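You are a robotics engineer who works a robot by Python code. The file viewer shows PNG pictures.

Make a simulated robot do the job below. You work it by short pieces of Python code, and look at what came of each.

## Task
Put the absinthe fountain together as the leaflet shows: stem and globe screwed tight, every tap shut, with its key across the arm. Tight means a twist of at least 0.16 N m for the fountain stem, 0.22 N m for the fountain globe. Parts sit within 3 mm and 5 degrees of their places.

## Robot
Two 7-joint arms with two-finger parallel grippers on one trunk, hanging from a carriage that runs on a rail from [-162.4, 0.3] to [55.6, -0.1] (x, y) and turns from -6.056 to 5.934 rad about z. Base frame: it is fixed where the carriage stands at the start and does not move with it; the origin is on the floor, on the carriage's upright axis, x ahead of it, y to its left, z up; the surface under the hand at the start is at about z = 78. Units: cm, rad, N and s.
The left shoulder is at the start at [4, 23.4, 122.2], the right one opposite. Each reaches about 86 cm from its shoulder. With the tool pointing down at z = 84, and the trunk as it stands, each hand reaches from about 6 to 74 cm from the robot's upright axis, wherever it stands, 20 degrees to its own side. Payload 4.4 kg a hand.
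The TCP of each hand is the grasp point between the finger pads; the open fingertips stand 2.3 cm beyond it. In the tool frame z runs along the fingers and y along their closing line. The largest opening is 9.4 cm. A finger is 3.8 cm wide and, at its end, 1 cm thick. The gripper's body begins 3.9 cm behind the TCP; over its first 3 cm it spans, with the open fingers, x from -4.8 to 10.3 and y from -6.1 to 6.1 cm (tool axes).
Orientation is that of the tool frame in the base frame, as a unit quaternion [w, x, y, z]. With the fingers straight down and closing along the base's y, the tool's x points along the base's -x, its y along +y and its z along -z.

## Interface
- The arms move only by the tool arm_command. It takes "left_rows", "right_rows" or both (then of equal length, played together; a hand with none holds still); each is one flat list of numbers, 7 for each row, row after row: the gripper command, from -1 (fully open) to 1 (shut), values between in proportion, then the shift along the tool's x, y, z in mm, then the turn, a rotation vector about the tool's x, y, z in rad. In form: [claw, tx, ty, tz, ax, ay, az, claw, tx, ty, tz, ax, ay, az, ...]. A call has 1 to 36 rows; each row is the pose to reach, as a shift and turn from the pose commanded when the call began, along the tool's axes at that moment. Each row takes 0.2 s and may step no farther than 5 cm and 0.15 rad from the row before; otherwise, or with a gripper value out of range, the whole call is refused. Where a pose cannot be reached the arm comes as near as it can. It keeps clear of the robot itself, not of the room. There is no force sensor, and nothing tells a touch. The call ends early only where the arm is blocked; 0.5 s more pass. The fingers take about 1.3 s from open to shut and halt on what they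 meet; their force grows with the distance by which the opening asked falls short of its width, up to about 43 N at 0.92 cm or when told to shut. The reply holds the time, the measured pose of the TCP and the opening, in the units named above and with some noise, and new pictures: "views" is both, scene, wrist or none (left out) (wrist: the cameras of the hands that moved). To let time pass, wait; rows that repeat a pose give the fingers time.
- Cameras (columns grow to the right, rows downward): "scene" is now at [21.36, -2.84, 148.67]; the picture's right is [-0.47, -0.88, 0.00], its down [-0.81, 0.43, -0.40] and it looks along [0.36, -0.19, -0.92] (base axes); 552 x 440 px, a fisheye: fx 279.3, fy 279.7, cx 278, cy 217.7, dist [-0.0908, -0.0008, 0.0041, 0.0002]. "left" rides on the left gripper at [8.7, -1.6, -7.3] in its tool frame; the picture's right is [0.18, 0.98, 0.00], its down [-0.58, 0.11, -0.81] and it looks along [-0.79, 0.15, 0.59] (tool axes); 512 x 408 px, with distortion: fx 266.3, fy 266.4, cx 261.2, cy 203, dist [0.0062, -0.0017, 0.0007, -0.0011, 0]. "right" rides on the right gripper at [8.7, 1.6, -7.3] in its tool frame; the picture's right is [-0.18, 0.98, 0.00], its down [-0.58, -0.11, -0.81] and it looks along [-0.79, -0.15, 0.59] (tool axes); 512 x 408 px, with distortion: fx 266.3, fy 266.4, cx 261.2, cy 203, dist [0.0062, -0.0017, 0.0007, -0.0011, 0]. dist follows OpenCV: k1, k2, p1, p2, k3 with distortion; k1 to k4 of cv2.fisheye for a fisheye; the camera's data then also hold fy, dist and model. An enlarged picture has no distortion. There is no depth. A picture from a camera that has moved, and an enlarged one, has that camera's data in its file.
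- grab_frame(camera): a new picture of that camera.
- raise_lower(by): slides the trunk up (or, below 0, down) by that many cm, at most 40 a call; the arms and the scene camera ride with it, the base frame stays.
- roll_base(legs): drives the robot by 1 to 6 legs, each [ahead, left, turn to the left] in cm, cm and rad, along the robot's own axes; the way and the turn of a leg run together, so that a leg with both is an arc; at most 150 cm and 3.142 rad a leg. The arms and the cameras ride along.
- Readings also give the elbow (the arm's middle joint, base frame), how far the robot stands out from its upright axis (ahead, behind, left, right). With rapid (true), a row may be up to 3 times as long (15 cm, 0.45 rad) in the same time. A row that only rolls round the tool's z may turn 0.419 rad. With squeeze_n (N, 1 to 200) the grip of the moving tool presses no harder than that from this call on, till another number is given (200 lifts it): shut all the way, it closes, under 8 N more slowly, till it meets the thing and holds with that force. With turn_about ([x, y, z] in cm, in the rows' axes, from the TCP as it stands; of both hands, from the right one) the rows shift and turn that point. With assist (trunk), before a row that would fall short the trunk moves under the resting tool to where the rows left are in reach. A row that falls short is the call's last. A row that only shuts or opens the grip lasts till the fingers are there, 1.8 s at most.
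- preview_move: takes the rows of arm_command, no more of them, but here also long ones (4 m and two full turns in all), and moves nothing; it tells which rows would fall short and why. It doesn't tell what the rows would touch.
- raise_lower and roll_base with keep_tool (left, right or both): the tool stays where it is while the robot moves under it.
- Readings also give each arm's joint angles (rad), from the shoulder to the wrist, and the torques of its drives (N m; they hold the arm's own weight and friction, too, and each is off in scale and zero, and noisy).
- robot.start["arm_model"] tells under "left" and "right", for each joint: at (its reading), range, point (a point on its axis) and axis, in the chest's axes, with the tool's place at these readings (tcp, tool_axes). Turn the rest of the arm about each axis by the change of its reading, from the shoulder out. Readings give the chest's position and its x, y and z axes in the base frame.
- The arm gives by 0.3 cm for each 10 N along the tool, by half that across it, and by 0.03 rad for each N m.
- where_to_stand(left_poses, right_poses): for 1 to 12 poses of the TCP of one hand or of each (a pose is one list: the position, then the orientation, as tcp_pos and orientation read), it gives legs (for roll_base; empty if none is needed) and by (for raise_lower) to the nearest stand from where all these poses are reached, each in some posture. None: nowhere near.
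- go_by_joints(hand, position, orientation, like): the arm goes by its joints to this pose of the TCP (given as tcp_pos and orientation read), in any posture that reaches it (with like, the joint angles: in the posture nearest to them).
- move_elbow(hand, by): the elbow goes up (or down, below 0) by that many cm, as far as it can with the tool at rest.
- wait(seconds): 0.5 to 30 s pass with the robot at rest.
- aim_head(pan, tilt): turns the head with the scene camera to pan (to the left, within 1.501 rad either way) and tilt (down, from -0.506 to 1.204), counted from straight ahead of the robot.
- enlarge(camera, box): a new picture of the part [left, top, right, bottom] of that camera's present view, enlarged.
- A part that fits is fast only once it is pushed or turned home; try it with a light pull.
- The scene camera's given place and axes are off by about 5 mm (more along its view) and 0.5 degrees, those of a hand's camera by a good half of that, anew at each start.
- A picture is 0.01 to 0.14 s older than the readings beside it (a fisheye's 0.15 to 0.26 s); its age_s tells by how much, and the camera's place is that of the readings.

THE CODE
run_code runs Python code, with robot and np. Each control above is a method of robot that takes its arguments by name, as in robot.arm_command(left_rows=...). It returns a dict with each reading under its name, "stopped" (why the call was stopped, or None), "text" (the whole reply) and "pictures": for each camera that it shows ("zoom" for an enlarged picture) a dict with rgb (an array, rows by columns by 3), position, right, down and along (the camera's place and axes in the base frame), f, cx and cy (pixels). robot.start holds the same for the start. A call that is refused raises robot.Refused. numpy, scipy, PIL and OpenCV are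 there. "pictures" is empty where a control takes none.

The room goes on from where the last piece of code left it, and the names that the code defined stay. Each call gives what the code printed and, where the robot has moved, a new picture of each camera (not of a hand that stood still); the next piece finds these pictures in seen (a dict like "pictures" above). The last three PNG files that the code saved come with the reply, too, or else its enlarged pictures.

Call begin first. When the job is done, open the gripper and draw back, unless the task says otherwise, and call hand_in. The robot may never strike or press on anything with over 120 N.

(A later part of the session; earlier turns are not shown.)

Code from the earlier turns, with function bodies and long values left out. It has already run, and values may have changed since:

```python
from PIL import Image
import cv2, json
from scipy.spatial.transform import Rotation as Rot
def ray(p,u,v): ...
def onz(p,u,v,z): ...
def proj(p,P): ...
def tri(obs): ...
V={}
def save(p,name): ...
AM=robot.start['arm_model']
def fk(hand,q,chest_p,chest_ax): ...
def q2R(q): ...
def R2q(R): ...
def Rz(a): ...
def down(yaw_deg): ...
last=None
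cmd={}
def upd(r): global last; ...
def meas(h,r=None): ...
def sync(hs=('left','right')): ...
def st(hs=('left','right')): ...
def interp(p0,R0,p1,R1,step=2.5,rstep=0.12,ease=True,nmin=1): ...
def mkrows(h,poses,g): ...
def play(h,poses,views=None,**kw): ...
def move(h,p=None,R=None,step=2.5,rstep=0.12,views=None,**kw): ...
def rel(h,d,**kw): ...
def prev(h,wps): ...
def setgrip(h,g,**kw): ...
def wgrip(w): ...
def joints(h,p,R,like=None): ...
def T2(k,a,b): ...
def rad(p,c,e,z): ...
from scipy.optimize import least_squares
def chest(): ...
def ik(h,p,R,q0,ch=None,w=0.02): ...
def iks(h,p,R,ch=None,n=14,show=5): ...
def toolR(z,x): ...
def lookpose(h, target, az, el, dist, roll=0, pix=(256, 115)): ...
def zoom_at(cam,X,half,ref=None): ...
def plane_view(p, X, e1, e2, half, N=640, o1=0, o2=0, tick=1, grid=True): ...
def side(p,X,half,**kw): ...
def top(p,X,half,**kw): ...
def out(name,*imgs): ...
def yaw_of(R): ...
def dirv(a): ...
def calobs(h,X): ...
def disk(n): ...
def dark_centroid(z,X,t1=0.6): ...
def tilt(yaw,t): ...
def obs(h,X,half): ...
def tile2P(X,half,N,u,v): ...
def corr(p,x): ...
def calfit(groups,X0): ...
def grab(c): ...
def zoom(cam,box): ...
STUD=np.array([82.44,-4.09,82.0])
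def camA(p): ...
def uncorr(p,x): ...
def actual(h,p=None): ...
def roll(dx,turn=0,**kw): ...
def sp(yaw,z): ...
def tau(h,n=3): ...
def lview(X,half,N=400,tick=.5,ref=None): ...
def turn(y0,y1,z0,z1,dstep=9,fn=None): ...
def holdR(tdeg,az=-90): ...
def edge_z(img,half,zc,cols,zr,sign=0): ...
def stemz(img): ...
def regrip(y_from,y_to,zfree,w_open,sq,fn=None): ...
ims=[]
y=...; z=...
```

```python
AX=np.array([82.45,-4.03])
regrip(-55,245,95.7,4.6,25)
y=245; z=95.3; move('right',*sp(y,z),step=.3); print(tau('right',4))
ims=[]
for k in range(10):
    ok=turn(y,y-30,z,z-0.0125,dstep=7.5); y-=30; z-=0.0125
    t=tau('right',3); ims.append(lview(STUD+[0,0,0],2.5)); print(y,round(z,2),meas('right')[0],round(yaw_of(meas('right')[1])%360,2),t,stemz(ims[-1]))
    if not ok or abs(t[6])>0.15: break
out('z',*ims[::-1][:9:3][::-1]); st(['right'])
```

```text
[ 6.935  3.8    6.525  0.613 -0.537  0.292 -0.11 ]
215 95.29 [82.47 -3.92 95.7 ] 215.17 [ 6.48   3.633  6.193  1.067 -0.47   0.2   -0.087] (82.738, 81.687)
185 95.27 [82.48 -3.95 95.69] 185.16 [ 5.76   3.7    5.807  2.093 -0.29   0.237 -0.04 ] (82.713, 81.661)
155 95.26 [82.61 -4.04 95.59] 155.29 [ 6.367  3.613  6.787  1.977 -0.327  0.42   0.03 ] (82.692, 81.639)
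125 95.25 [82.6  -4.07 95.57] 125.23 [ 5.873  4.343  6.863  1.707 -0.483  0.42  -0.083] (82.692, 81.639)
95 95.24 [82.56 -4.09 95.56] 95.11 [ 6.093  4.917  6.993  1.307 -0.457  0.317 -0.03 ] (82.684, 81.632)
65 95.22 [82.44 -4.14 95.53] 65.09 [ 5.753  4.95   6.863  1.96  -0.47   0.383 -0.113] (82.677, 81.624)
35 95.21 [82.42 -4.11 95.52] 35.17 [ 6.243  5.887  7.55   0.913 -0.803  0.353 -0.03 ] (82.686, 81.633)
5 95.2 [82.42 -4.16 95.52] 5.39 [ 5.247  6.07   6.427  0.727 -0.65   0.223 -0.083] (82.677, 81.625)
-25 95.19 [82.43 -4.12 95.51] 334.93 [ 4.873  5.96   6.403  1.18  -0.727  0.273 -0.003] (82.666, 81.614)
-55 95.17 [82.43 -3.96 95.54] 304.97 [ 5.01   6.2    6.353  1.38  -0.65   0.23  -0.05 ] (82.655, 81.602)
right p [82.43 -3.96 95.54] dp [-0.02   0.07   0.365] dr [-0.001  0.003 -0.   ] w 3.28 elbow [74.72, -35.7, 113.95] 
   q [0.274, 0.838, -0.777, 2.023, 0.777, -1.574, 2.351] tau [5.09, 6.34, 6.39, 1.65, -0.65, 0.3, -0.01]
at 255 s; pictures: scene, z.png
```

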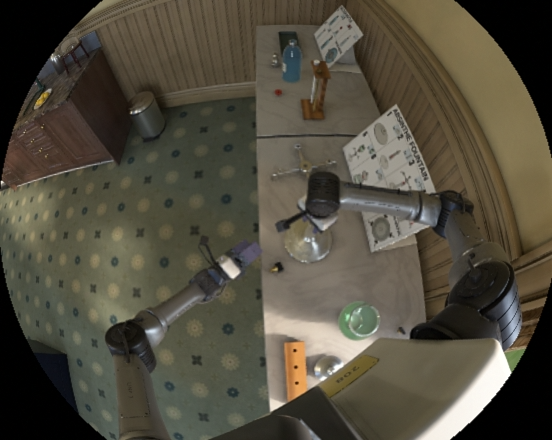

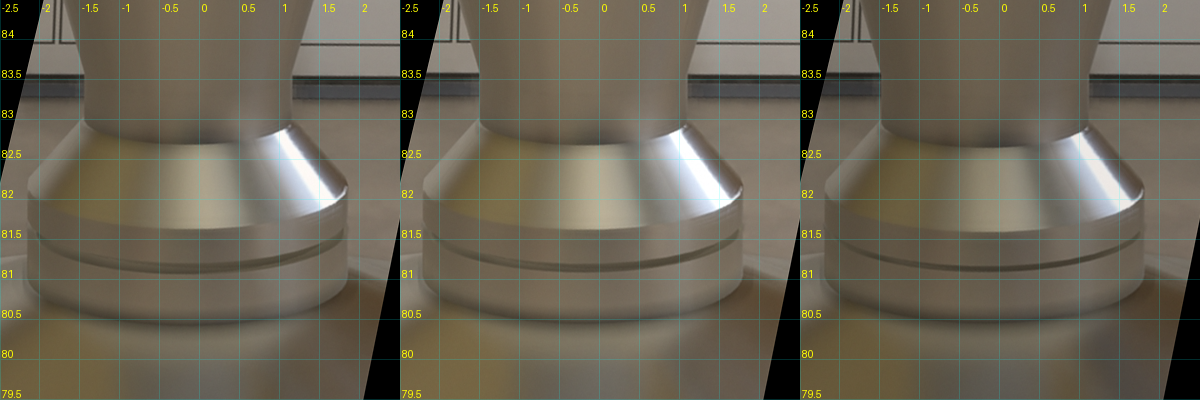

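```python
regrip(-55,245,95.55,4.6,30)
y=245; z=95.0; move('right',*sp(y,z),step=.3); print(tau('right',4))
def taus(h,n):
    T=[last[h+'_joint torques'][6]]
    for i in range(n): upd(robot.wait(seconds=0.5)); T.append(last[h+'_joint torques'][6])
    return np.array(T)
ims=[]
for k in range(15):
    ok=turn(y,y-20,z,z-0.008,dstep=7); y-=20; z-=0.008
    t=taus('right',3); ims.append(lview(STUD+[0,0,0],2.5)); print(y,round(z,2),meas('right')[0],round(yaw_of(meas('right')[1])%360,2),t,t.mean().round(3),stemz(ims[-1]))
    if not ok or t.mean()>0.1: break
out('z',*ims[::-1][:9:3][::-1]); st(['right'])
```

```text
[ 6.385  3.585  5.995  0.383 -0.638  0.298 -0.07 ]
225 94.99 [82.5  -4.03 95.48] 225.18 [-0.02 -0.05 -0.08  0.04] -0.028 (82.625, 81.571)
205 94.98 [82.5  -4.04 95.48] 205.18 [ 0.02 -0.06 -0.14 -0.05] -0.057 (82.605, 81.551)
185 94.98 [82.52 -4.06 95.47] 185.16 [-0.01 -0.04 -0.05 -0.08] -0.045 (82.612, 81.558)
165 94.97 [82.4  -4.06 95.49] 165.3 [ 0.03 -0.03 -0.05  0.01] -0.01 (82.591, 81.537)
145 94.96 [82.39 -4.07 95.49] 144.98 [-0.15  0.01 -0.04 -0.08] -0.065 (82.572, 81.514)
125 94.95 [82.38 -4.09 95.47] 125.23 [-0.02  0.03 -0.11 -0.05] -0.038 (82.559, 81.499)
105 94.94 [82.37 -4.1  95.46] 105.27 [-0.06  0.03 -0.08 -0.18] -0.072 (82.572, 81.515)
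85 94.94 [82.35 -4.1  95.46] 85.46 [ 0.12  0.09  0.01 -0.02] 0.05 (82.562, 81.502)
65 94.93 [82.39 -4.12 95.39] 65.5 [0.33 0.15 0.22 0.24] 0.235 (82.552, 81.493)
right p [82.39 -4.12 95.39] dp [-0.06  -0.09   0.462] dr [-0.002 -0.004  0.009] w 3.26 elbow [79.78, -35.33, 119.66] 
   q [0.565, 0.96, -1.18, 2.021, 0.876, -1.389, 0.421] tau [5.0, 4.27, 5.51, -0.13, -0.6, 0.55, 0.24]
at 287 s; pictures: scene, right, z.png
```

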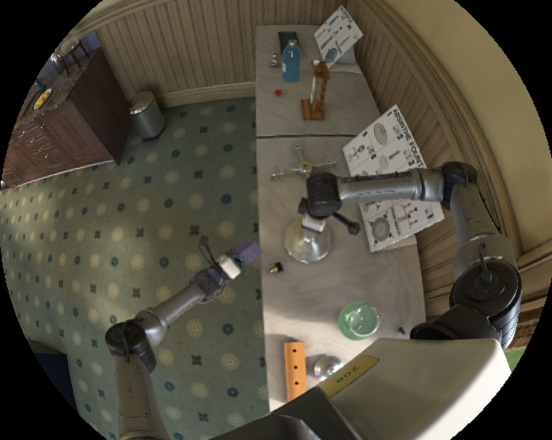

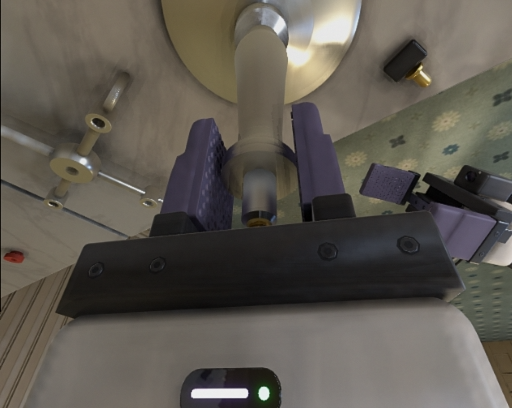

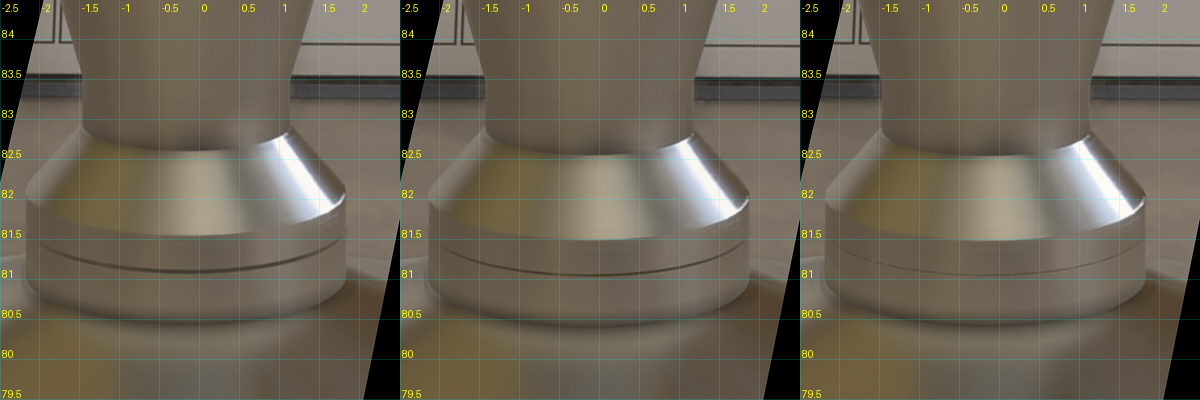

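```python
t=taus('right',8); print(t,t.mean())
turn(y,y-4,z,z); y-=4
t=taus('right',10); print(t,t.mean(),yaw_of(meas('right')[1])-y)
move('right',*sp(y,95.35),step=.3)
setgrip('right',wgrip(6))
t=taus('right',10); print('free',t,t.mean(),yaw_of(meas('right')[1])-y)
rel('right',[0,0,10],step=1.5)
X=np.array([82.45,-4.0,90]); out('z',lview(X,10,N=800,tick=1))
```

```text
[0.24 0.29 0.16 0.32 0.26 0.29 0.22 0.21 0.21] 0.24444444444444446
[0.66 0.59 0.62 0.49 0.62 0.55 0.62 0.57 0.51 0.6  0.6 ] 0.5845454545454545 1.2615475853443527
free [-0.09 -0.09 -0.08 -0.1  -0.09 -0.03 -0.04  0.04 -0.23 -0.19  0.01] -0.0809090909090909 0.18082063163723916
at 306 s; pictures: scene, right, z.png
```

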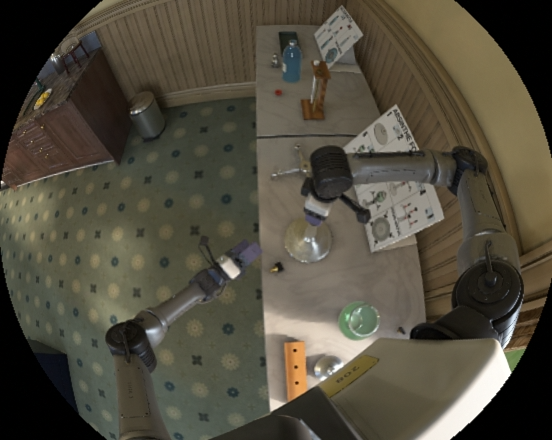

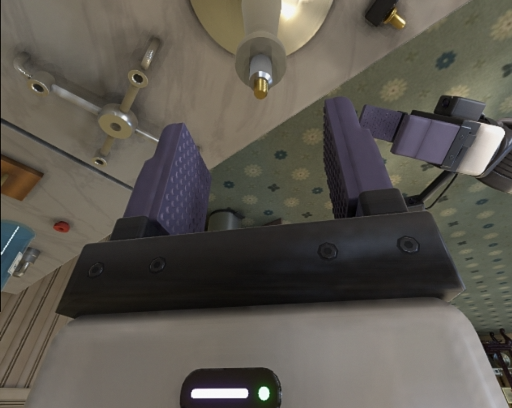

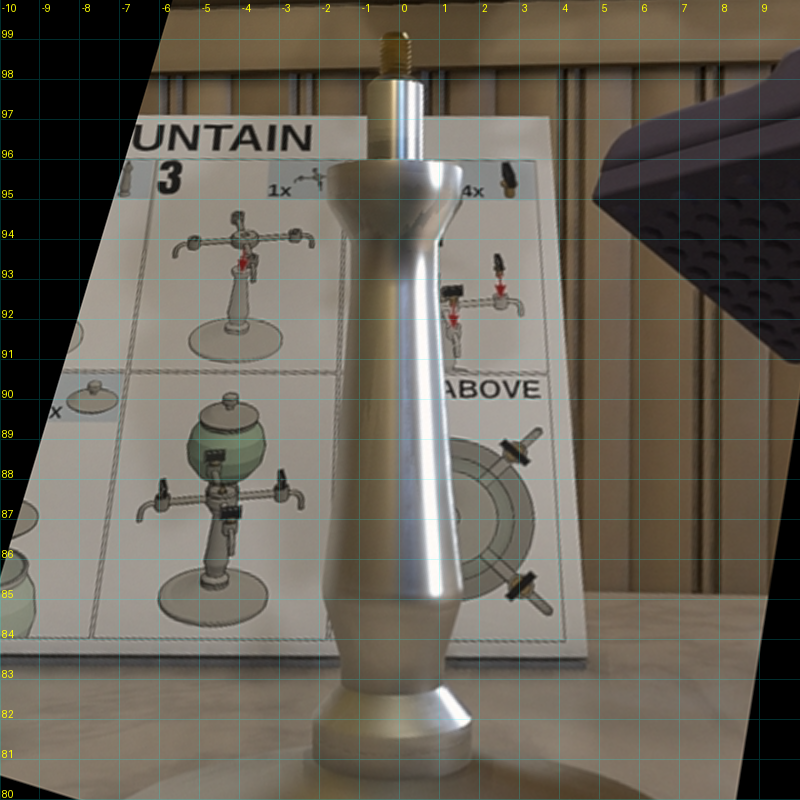

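```python
TIP=np.array([82.45,-4.05,98.5]); OB4=[]
for yaw in (90,180,0):
    move('right',[TIP[0],TIP[1],105.3],down(yaw)); OB4.append(obs('right',TIP-[0,0,1.5],3))
out('z',*[top(o['z'],TIP,1.5,N=360,tick=.5) for o in OB4])
SP=np.array([108.6,-5.6,82]); OB5=[]
move('right',[100,-5,105],down(0))
for yaw,d in ((0,4),(90,3),(180,2)):
    p=SP-d*dirv(yaw); p[2]=101
    if not move('right',p,down(yaw)): break
    OB5.append(obs('right',SP,13)); print(last['right_elbow'],last['right_joint angles'])
out('z2',*[top(o['z'],SP,14,N=520,tick=2) for o in OB5])
```

```text
[83.71, -30.19, 121.03] [0.771, 0.85, -0.915, 1.403, 1.084, -1.491, 0.948]
[84.84, -30.29, 124.16] [0.892, 0.88, -1.063, 1.234, 1.196, -1.398, -0.744]
[86.59, -26.34, 125.05] [1.014, 0.801, -1.201, 1.098, 1.251, -1.36, -2.335]
at 332 s; pictures: scene, right, z.png, z2.png
```

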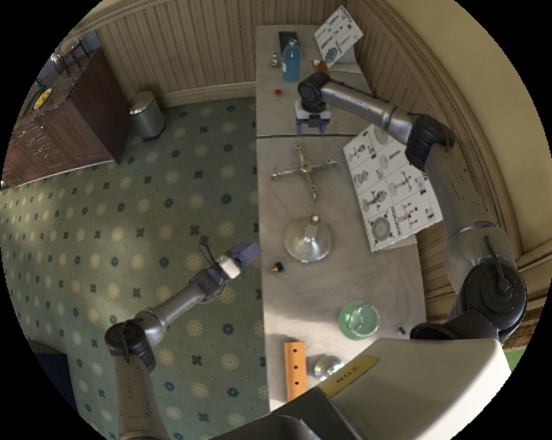

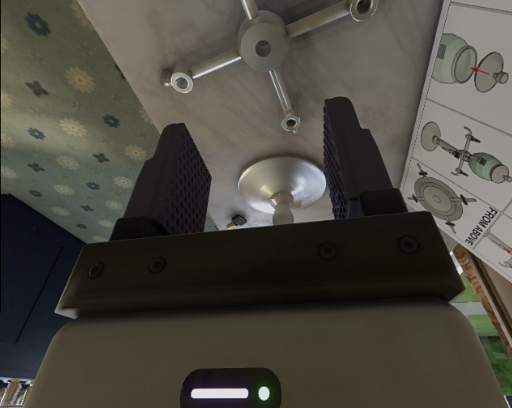

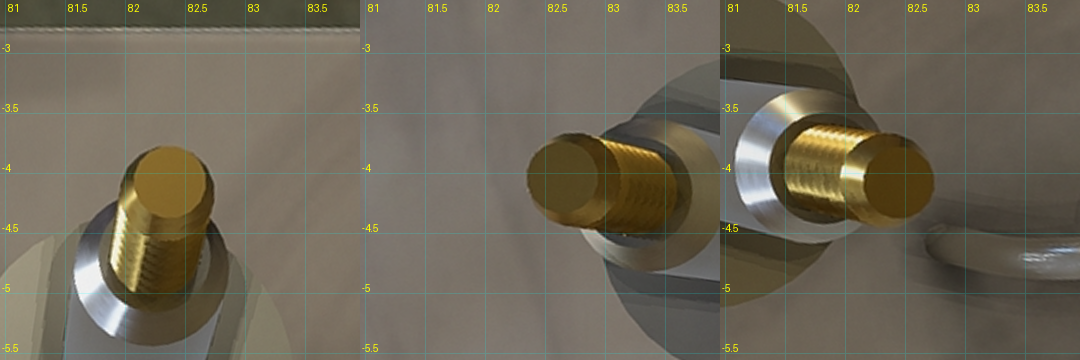

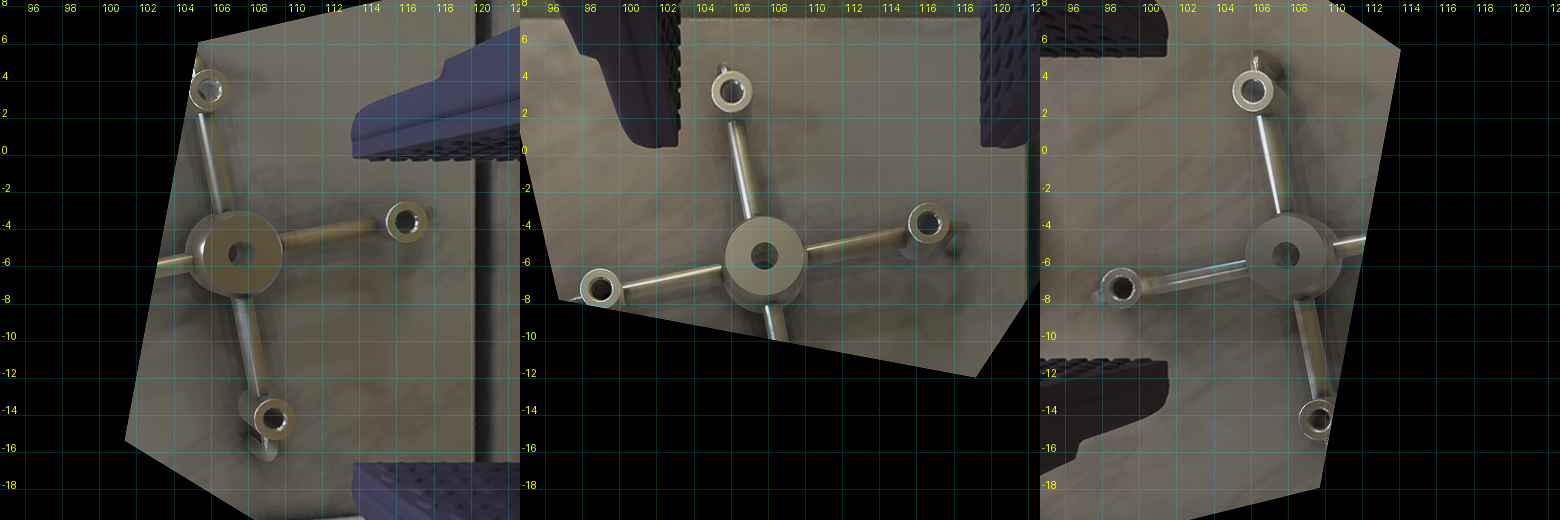

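```python
TIP=np.array([82.48,-4.06,98.6])
SP=np.array([107.75,-5.4,82.1])
p,R=lookpose('left',SP+[-3,0,-1],-45,-9,42,-65); print(p,R[:,2])
print(ik('left',p,R,last['left_joint angles'])[:3])
move('left',p,R); st(['left'])
LREF=grab('left'); out('z',lview(SP+[0,0,-1],12,N=1000,tick=1)[300:700]); out('z2',lview(SP+[0,0,-1],4,N=640,tick=.5))
```

```text
[81.055 14.101 85.484] [ 0.982 -0.187  0.014]
(array([ 0.463,  0.073, -1.504,  0.946, -1.901, -0.717,  0.578]), np.float64(5.481769409196379e-05), np.float64(0.47412569622781997))
left p [80.82 14.12 85.32] dp [-0.235  0.019 -0.164] dr [ 0.004  0.005 -0.002] w 9.42 elbow [42.12, 29.77, 104.71] 
   q [0.414, 0.063, -1.398, 0.935, -2.035, -0.665, 0.62] tau [11.46, -6.3, 4.47, 6.1, -0.18, -0.77, 0.14]
at 334 s; pictures: scene, left, z.png, z2.png
```

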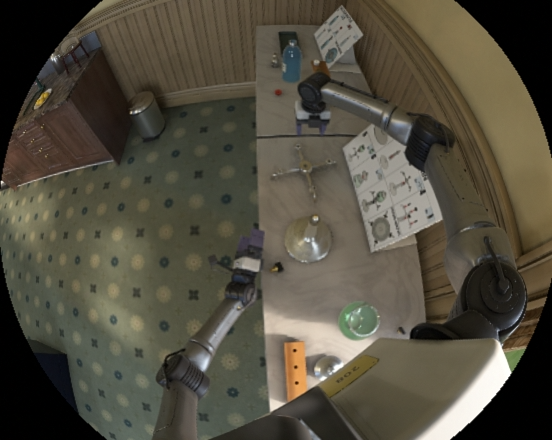

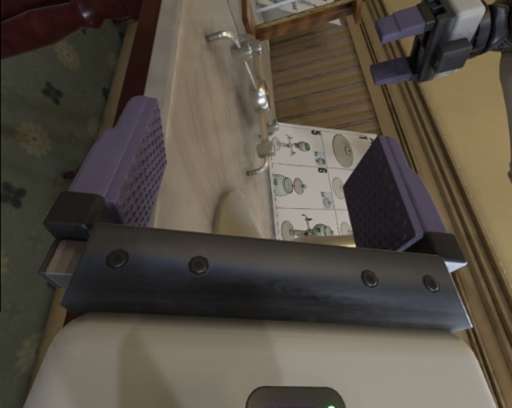

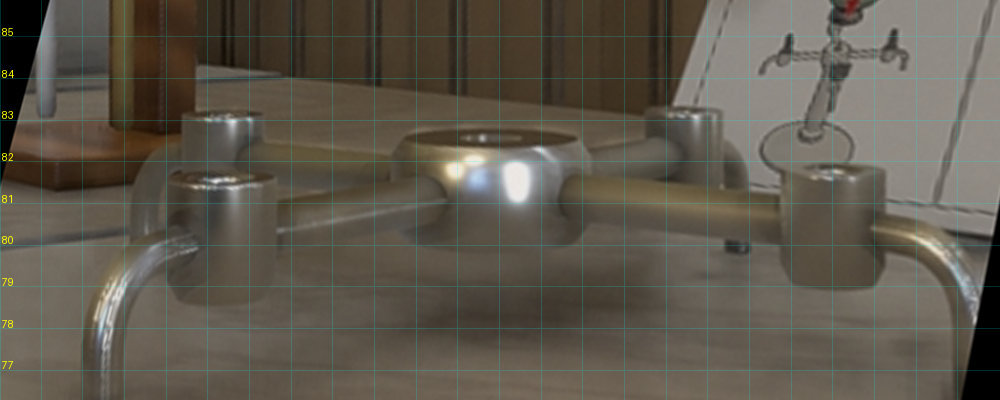

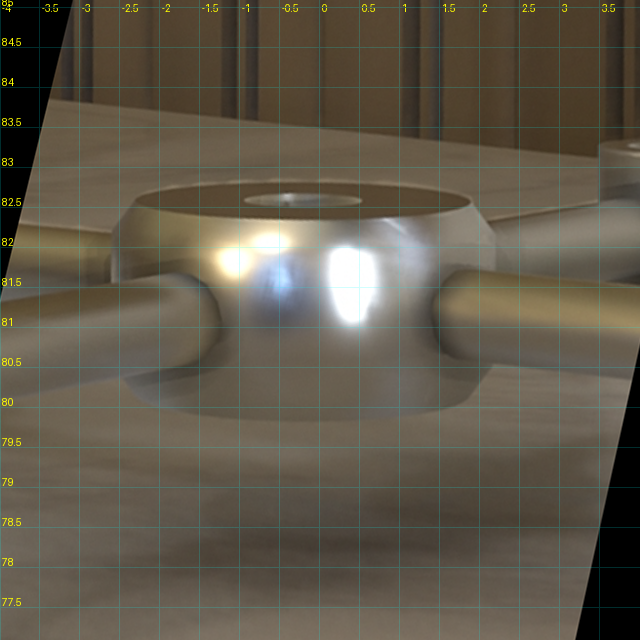

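```python
SP=np.array([107.76,-5.36,82.3]); ya=56.35
setgrip('right',wgrip(7.2))
move('right',[SP[0],SP[1],95],down(ya)); move('right',[SP[0],SP[1],86.5],down(ya),step=1.5); upd(robot.wait(seconds=.5))
z_=zoom_at('right',SP,4); a_=top(z_,SP,3,N=480,tick=.5)
move('right',[SP[0],SP[1],82.3],down(ya),step=1); st(['right'])
out('z',a_,lview(SP+[0,0,0],5,N=480,tick=1))
```

```text
right p [107.77  -5.43  82.3 ] dp [ 0.01 -0.07  0.  ] dr [0.002 0.001 0.004] w 7.17 elbow [82.15, -16.33, 115.84] 
   q [0.801, 0.457, -1.016, 0.489, 1.096, -1.051, -0.476] tau [13.94, 4.24, 3.42, 1.99, -0.16, -0.03, 0.02]
at 343 s; pictures: scene, right, z.png
```

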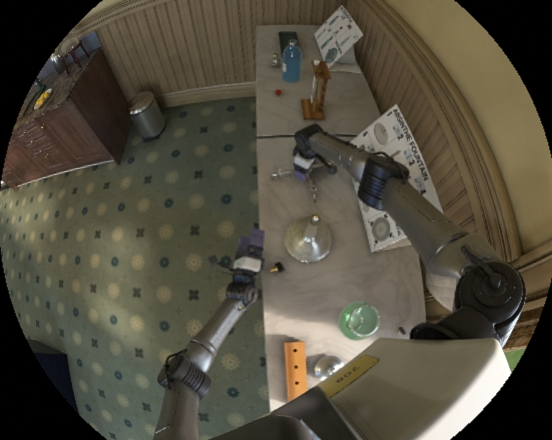

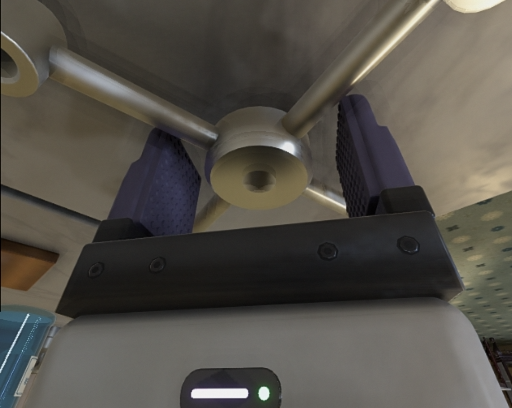

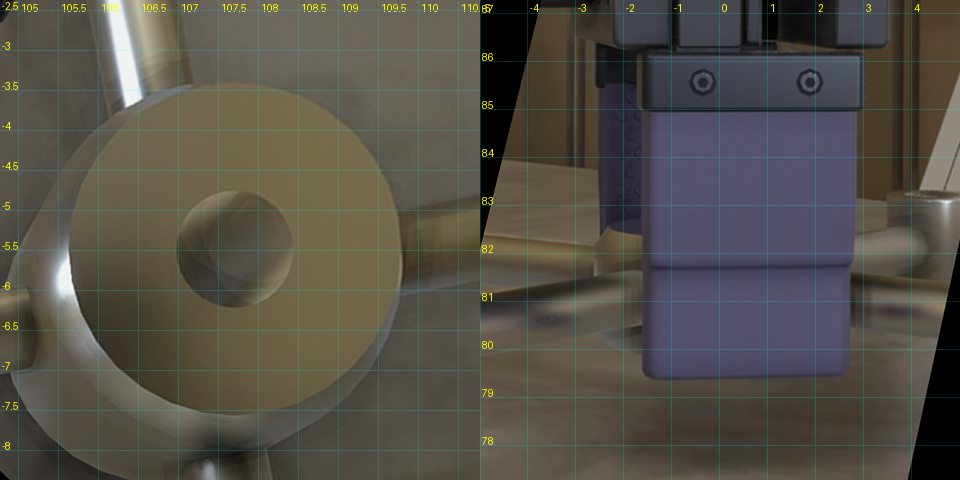

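```python
setgrip('right',1,squeeze_n=30); upd(robot.wait(seconds=0.6)); st(['right'])
rel('right',[0,0,3],step=.8); rel('right',[0,0,21],step=2); st(['right'])
LP,LR=lookpose('left',TIP,-85,-3,33,-70); print(LP)
move('left',LP,LR); st(['left'])
move('right',[TIP[0],TIP[1],106.3],down(45),step=2)
move('right',[TIP[0],TIP[1],102.0],down(45),step=1); upd(robot.wait(seconds=.5)); st(['right'])
LREF=grab('left'); a_=lview(TIP+[0,0,1],3,N=480)
rp=grab('right'); ap,aR=actual('right',rp); print(ap,aR[:,2]); z_=zoom_at('right',ap,3,rp); 
out('z',a_,top(z_,[TIP[0],TIP[1],102.0],3,N=480,tick=.5))
out('z2',lview(TIP+[0,0,1],13,N=1000,tick=1)[300:700])
```

```text
right p [107.8   -5.4   82.32] dp [ 0.04 -0.04  0.02] dr [0.001 0.003 0.002] w 5.28 elbow [82.15, -16.33, 115.84] 
   q [0.801, 0.457, -1.014, 0.487, 1.096, -1.051, -0.475] tau [14.26, 3.85, 4.65, 1.93, -0.09, 0.08, -0.05]
right p [107.75  -5.41 106.35] dp [-0.01 -0.05  0.05] dr [0.001 0.003 0.002] w 5.28 elbow [85.48, -29.12, 124.51] 
   q [0.923, 0.86, -0.979, 1.339, 1.162, -1.545, -0.079] tau [13.9, 4.83, 11.8, 3.34, -0.1, 0.04, -0.06]
[77.595 17.43  99.556]
left p [77.59 17.5  99.7 ] dp [-0.005  0.07   0.144] dr [ 0.001  0.008 -0.001] w 9.42 elbow [46.9, 46.84, 118.12] 
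   q [0.972, 0.389, -1.929, 1.456, -2.276, -0.627, 1.361] tau [17.82, -0.29, 7.67, 3.47, 0.15, -0.99, 0.17]
right p [ 82.38  -3.98 101.93] dp [-0.1   0.08 -0.07] dr [ 0.     0.    -0.004] w 5.27 elbow [80.15, -36.81, 121.2] 
   q [0.592, 1.004, -1.068, 2.154, 0.972, -1.529, 0.798] tau [8.42, 5.52, 10.48, 4.55, -0.13, 0.09, -0.05]
[ 82.569  -4.043 101.978] [-0.001  0.001 -1.   ]
at 358 s; pictures: scene, right, left, z.png, z2.png
```

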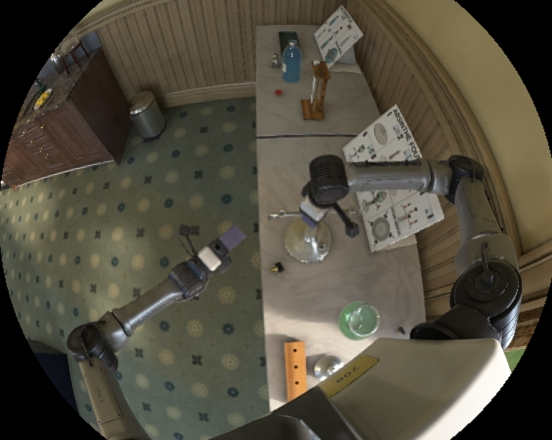

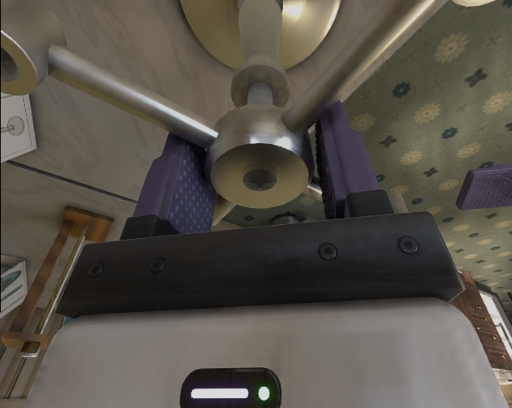

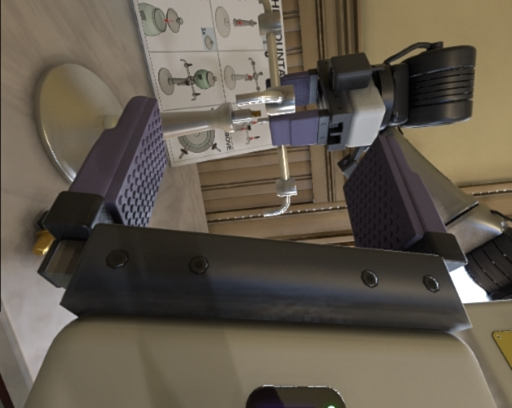

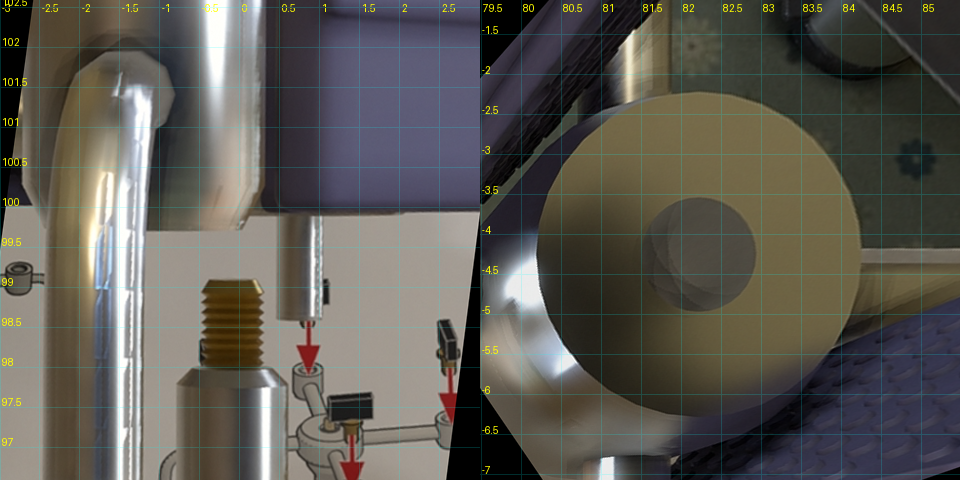

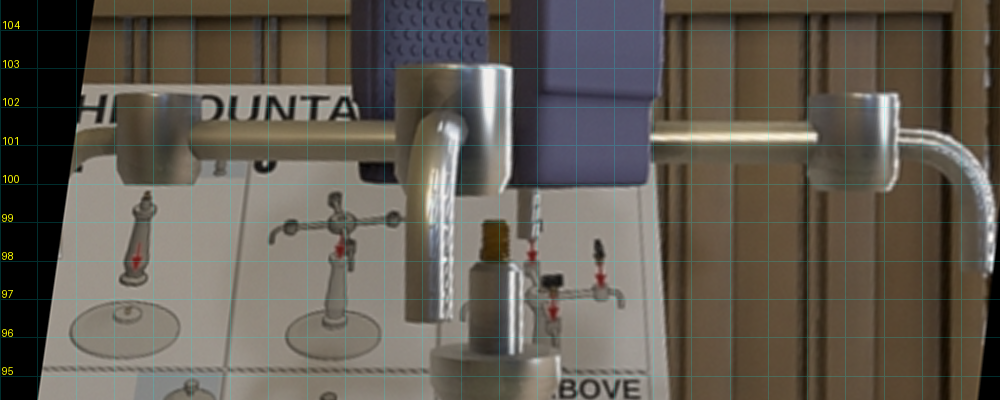

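```python
for z in (100.2,99.6,99.2,98.5,98.0,97.7,97.5):
    move('right',[TIP[0]+0.02,TIP[1],z],down(45),step=.5); t=tau('right',2); p=meas('right')[0]; print(z,p,t)
    if p[2]-z>0.3: break
out('z2',lview(TIP+[0,0,-2],13,N=1000,tick=1)[300:700])
```

```text
100.2 [ 82.49  -3.89 100.24] [ 8.27   5.55  10.445  5.52  -0.11   0.055 -0.075]
99.6 [82.63 -3.96 99.56] [ 8.69   5.82  10.6    5.535 -0.07   0.08  -0.135]
99.2 [82.5  -4.04 99.13] [ 7.685  5.26  10.445  5.175 -0.17   0.08  -0.08 ]
98.5 [82.41 -3.95 98.57] [ 7.735  5.84  10.05   5.53  -0.16   0.13  -0.015]
98.0 [82.46 -4.05 98.12] [ 7.785  5.665 10.475  5.35  -0.12   0.09  -0.08 ]
97.7 [82.54 -4.09 97.91] [ 7.92   6.055 10.11   5.33  -0.13   0.07  -0.1  ]
97.5 [82.55 -4.09 97.9 ] [ 6.55   5.595  7.685  3.12  -0.355  0.145 -0.06 ]
at 371 s; pictures: scene, right, z2.png
```

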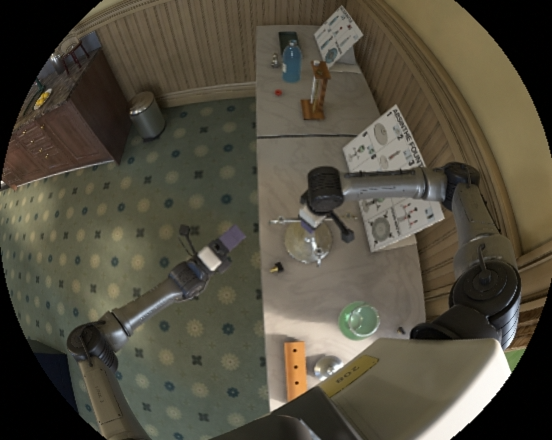

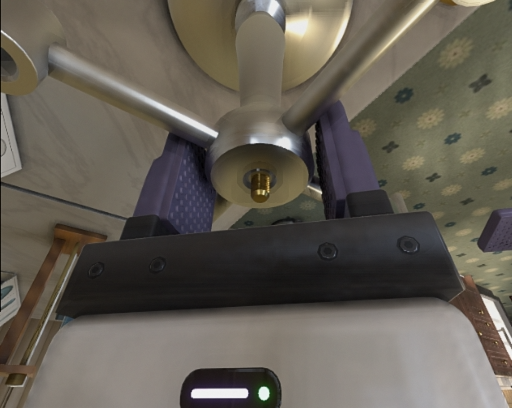

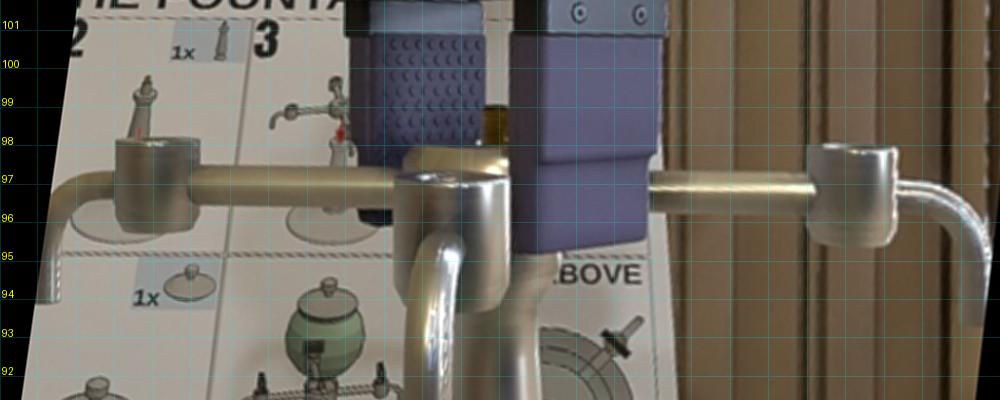

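```python
move('right',[TIP[0]+0.04,TIP[1],97.9],down(45),step=.5)
setgrip('right',wgrip(7.2)); rel('right',[0,0,8],step=1.5); move('right',[TIP[0],TIP[1],118],down(45))
upd(robot.wait(seconds=.5))
out('z',lview(TIP+[0,0,-2],4,N=640))
z_=zoom_at('right',TIP,14); out('z2',top(z_,[TIP[0],TIP[1],97.7],14,N=640,tick=2)); st()
```

```text
left p [77.61 17.52 99.68] dp [0.015 0.09  0.124] dr [ 0.001  0.008 -0.001] w 9.42 elbow [46.93, 47.15, 117.73] 
   q [0.974, 0.393, -1.927, 1.463, -2.274, -0.623, 1.36] tau [17.57, -0.87, 7.77, 3.89, 0.18, -0.93, 0.14]
right p [ 82.52  -4.02 117.79] dp [ 0.04  0.04 -0.21] dr [-0.001 -0.003 -0.004] w 7.17 elbow [83.55, -35.85, 126.98] 
   q [0.859, 1.054, -0.902, 2.349, 1.347, -1.817, 0.918] tau [6.86, 5.05, 9.28, 1.5, -0.22, 0.11, -0.03]
at 376 s; pictures: scene, right, z.png, z2.png
```

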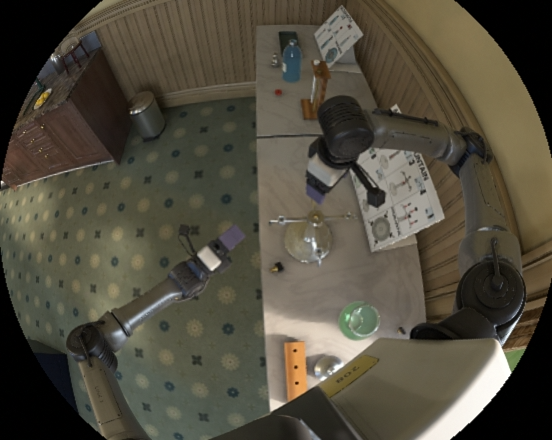

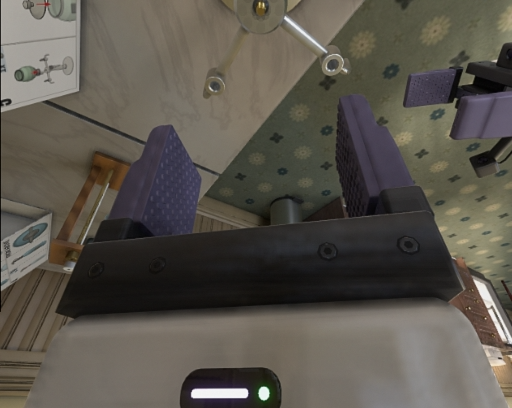

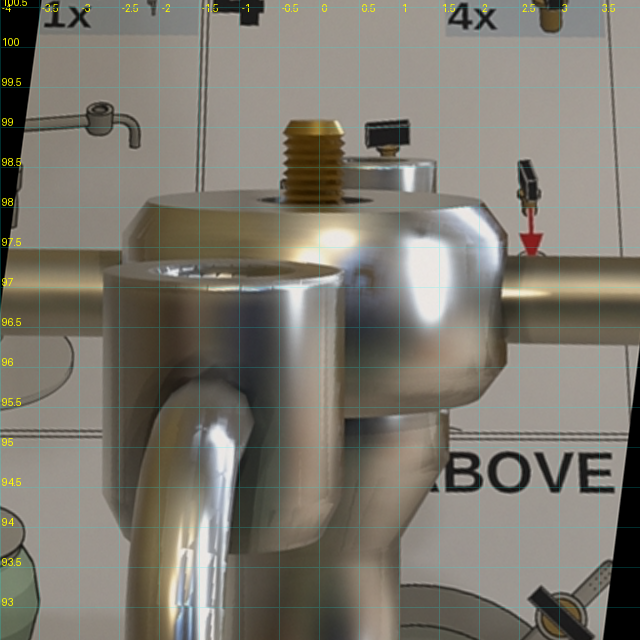

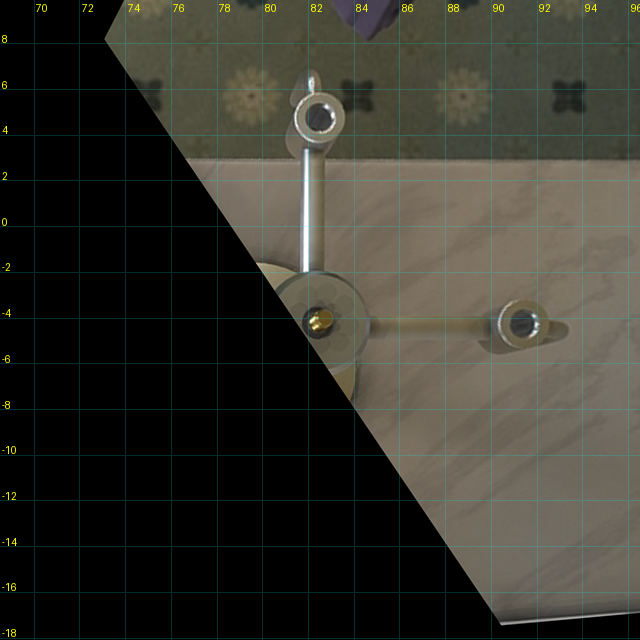

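```python
r=upd(robot.aim_head(pan=-1.5,tilt=0.6)); e=r['pictures']['scene']; V['e']=e; print(e['position'])
# rectify both views on the plane y=-55 and y=-48
def wallview(p,y): return plane_view(p,[65,y,125],np.array([-1.,0,0]),np.array([0,0,1.]),50,N=500,o1=-65,o2=125,tick=10)
Image.fromarray(np.vstack([np.hstack([wallview(p,-52) for p in (V['a'],V['a2'],e)])])).save('z.png')
```

```text
[ 56.1    0.87 169.71]
at 378 s; pictures: scene, z.png
```

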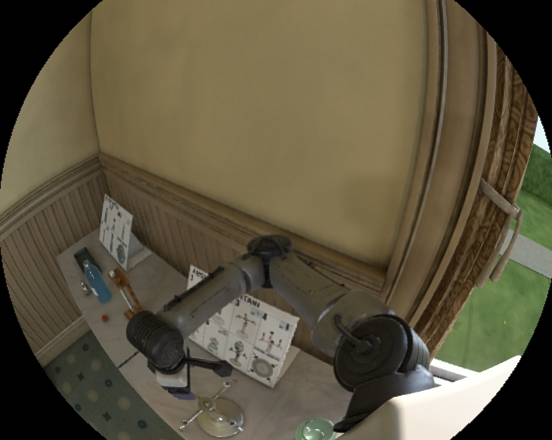

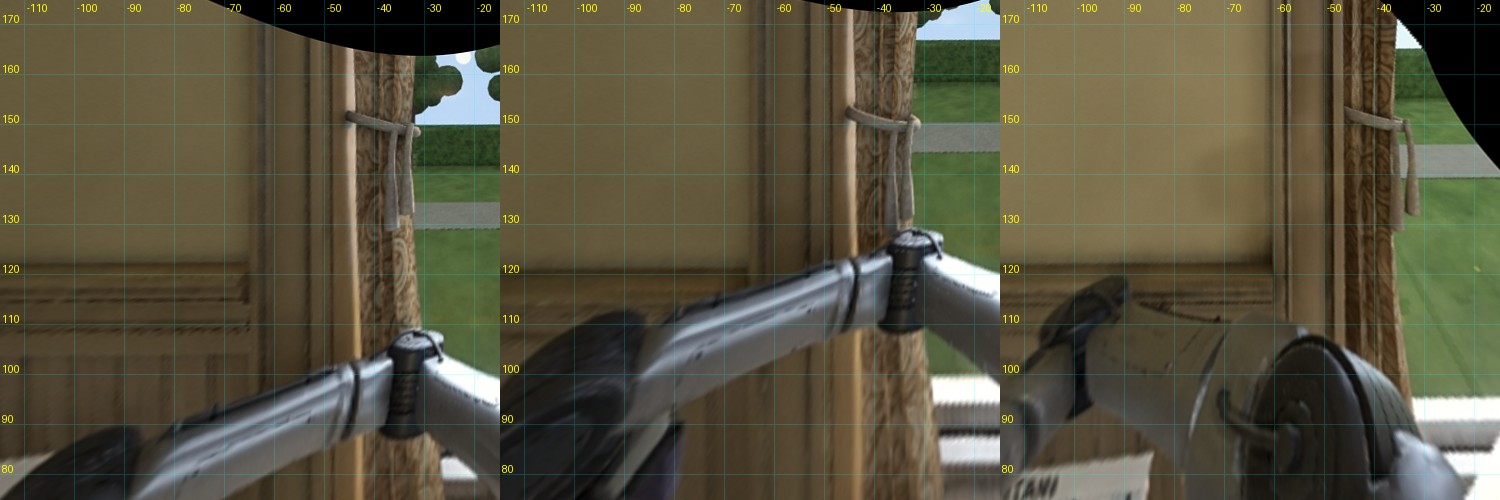

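```python
def chest_at(x,hd,z): return np.array([x,0,z],float),np.array([[np.cos(hd),np.sin(hd),0],[-np.sin(hd),np.cos(hd),0],[0,0,1]])
def ik_e(h,p,R,q0,ch,ey=-30,margin=0.15):
    cp,ca=ch; rg=np.array(AM[h]['range'])+[margin,-margin]; q0=np.clip(np.array(q0,float),rg[:,0]+1e-3,rg[:,1]-1e-3)
    def f(q):
        pts,t,Rt=fk(h,q,cp,ca)
        return np.r_[(t-p),20*Rot.from_matrix(Rt@R.T).as_rotvec(),0.02*(q-q0),0.03*min(0,pts[3][1]-ey)]
    s=least_squares(f,q0,bounds=(rg[:,0],rg[:,1])); pts,_,_=fk(h,s.x,cp,ca)
    return s.x,np.linalg.norm(s.fun[:6]),pts
q0=[0.6,0.95,-1.2,2.0,0.9,-1.4,0.4]
for x,hd,zc in [(5,0.55,139),(-5,0.55,139),(-10,0.9,139),(0,0.9,139),(-10,0.55,130)]:
    ch=chest_at(x,hd,zc); print('stance',x,hd,zc)
    for n,P,yw in [('k2',[48,-32.5,83.5],-60),('k3',[28,-12,83.5],5),('k4',[29.2,-3.5,83.5],85)]:
        q,e,pts=ik_e('right',np.array(P,float),down(yw),q0,ch); print('  ',n,q.round(2),round(e,2),pts[3].round(0))
```

```text
stance 5 0.55 139
   k2 [ 1.06  1.28 -2.42  1.74  0.66 -0.39  2.77] 0.01 [ 48. -43. 131.]
   k3 [ 0.75  0.8  -2.23  2.1   0.25 -1.1   2.37] 0.0 [ 49. -30. 117.]
   k4 [ 0.48  0.72 -1.71  2.02  0.4  -1.27  0.63] 0.0 [ 44. -30. 112.]
stance -5 0.55 139
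   k2 [ 1.16  1.19 -2.42  1.47  1.4  -0.34  2.07] 0.01 [ 40. -40. 131.]
   k3 [ 0.99  0.86 -2.31  2.    0.45 -0.87  2.21] 0.0 [ 42. -30. 123.]
   k4 [ 0.67  0.8  -1.75  1.91  0.61 -1.11  0.48] 0.0 [ 38. -30. 117.]
stance -10 0.9 139
   k2 [ 0.85  1.41 -2.39  1.38  2.71 -0.09  0.92] 0.0 [ 42. -30. 132.]
   k3 [ 0.23  1.24 -1.54  2.01  0.36 -0.81  2.12] 0.0 [ 40. -30. 124.]
   k4 [ 0.23  1.1  -1.32  1.97  0.54 -0.99  0.54] 0.0 [ 39. -27. 120.]
stance 0 0.9 139
   k2 [-0.8   1.42 -0.65  1.65  0.56 -0.21  2.85] 0.01 [ 47. -37. 132.]
   k3 [ 0.08  1.1  -1.54  2.12  0.12 -1.02  2.31] 0.0 [ 47. -30. 119.]
   k4 [ 0.12  0.97 -1.37  2.08  0.31 -1.16  0.74] 0.0 [ 46. -27. 115.]
stance -10 0.55 130
   k2 [-0.01  0.38  0.63  1.57  0.32 -1.78  1.  ] 0.0 [ 16. -30.  96.]
   k3 [ 1.31  1.   -2.42  2.18  0.67 -0.89  2.05] 0.0 [ 39. -33. 122.]
   k4 [ 1.06  0.9  -1.97  2.08  0.82 -1.1   0.51] 0.0 [ 38. -30. 116.]
at 378 s; pictures: none, as the robot has not moved
```

```python
def elbow_ok(e=None):
    e=e or last['right_elbow']; lim=np.interp(e[0],[28,36],[-45,-37]); return e[1]>=lim
def gmove(p=None,R=None,chunk=7,rch=1.0,step=2.5):
    h='right'; p0,R0=cmd[h]; p=p0 if p is None else np.array(p,float); R=R0 if R is None else R
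    rv=Rot.from_matrix(R0.T@R).as_rotvec(); n=max(1,int(np.ceil(max(np.linalg.norm(p-p0)/chunk,np.linalg.norm(rv)/rch))))
    for i in range(1,n+1):
        if not move(h,p0+(p-p0)*i/n,R0@Rot.from_rotvec(rv*i/n).as_matrix(),step=step): return False
        if not elbow_ok():
            e0=last['right_elbow']; upd(robot.move_elbow(hand='right',by=4 if e0[2]>(last['chest position'][2]+cmd[h][0][2]+16)/2-3 else -4)); print('elbow',e0,'->',last['right_elbow'])
            if not elbow_ok(): print('elbow near wall, halted'); return False
    return True
upd(robot.aim_head(pan=-0.6,tilt=1.2))
LOBS=(LP.copy(),LR.copy())
move('left',[70,30,104],LR)
roll(-50); st()
KS={'k2':np.array([48.1,-32.5,81.3]),'k3':np.array([27.9,-12.0,81.3]),'k4':np.array([29.2,-3.5,81.3])}
gmove([32,-8,104],down(45)); st(['right'])
```

```text
[-13.38, 0.1, 0.548]
left p [ 19.38  30.08 103.96] dp [-0.119  0.063  0.126] dr [ 0.001  0.004 -0.001] w 9.42 elbow [-11.25, 55.27, 125.09] 
   q [1.14, 0.726, -2.065, 1.674, -2.374, -0.761, 1.478] tau [17.39, 2.24, 7.55, 2.98, 0.28, -0.93, 0.08]
right p [ 32.09  -3.93 117.92] dp [0.074 0.201 0.061] dr [-0.002 -0.001  0.001] w 7.17 elbow [33.13, -35.77, 127.07] 
   q [0.859, 1.054, -0.902, 2.349, 1.347, -1.817, 0.918] tau [7.96, 4.54, 9.58, 1.52, -0.05, 0.05, -0.07]
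right p [ 32.01  -7.86 104.02] dp [0.01 0.14 0.02] dr [-0.001 -0.003 -0.001] w 7.17 elbow [28.95, -39.92, 124.5] 
   q [0.564, 1.138, -1.028, 2.238, 1.028, -1.492, 0.775] tau [6.42, 5.96, 9.41, 4.11, -0.12, 0.01, -0.05]
at 389 s; pictures: scene, right, left
```

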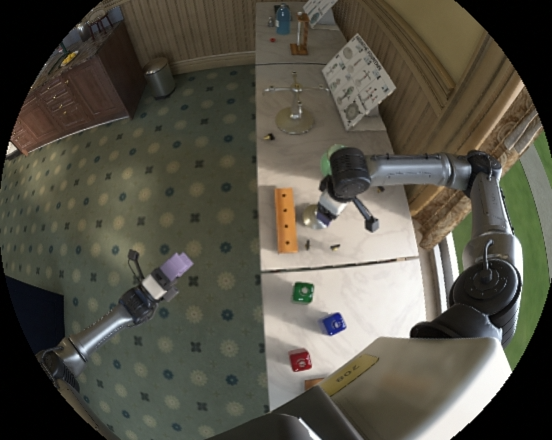

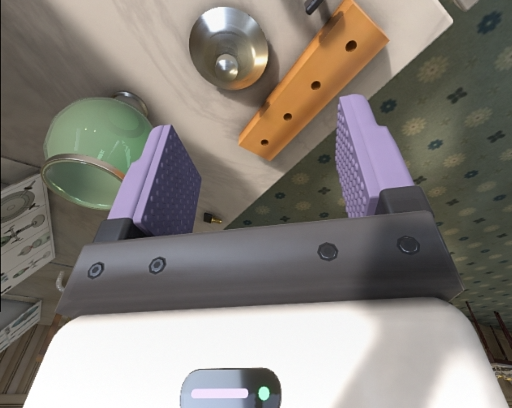

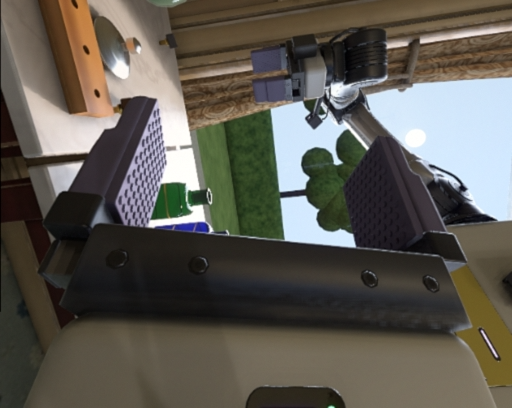

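```python
def keyfit(z,X,zc=80.75):
    uv,hull,im=dark_centroid(z,X)
    P=np.array([onz(z,u,v,zc) for u,v in hull[:,0]]); c=onz(z,*uv,zc)
    return c,im
gmove([29,-12,101],down(95)); upd(robot.wait(seconds=.5)); rp=grab('right')
ims=[]
for k in ('k3','k4'):
    z_=zoom_at('right',KS[k],4,rp); X=KS[k].copy(); X[2]=81.7; ims.append(top(z_,X,4,N=480))
gmove([40,-20,103],down(50)) and gmove([45,-33,99],down(32)); st(['right'])
upd(robot.wait(seconds=.5)); z_=zoom_at('right',KS['k2'],4); X=KS['k2'].copy(); X[2]=81.7; ims.append(top(z_,X,4,N=480))
out('z',*ims)
```

```text
elbow [26.82, -45.06, 130.37] -> [28.99, -43.81, 134.19]
elbow [27.85, -45.38, 135.08] -> [29.74, -43.91, 138.87]
elbow near wall, halted
right p [ 39.98 -19.79 103.13] dp [-0.02  0.21  0.13] dr [ 0.    -0.    -0.001] w 7.17 elbow [29.74, -43.91, 138.87] 
   q [1.773, 1.374, -2.443, 2.021, 1.276, -0.953, 0.401] tau [6.02, -2.01, 9.54, -0.03, -0.18, 0.02, -0.06]
at 400 s; pictures: scene, right, z.png
```

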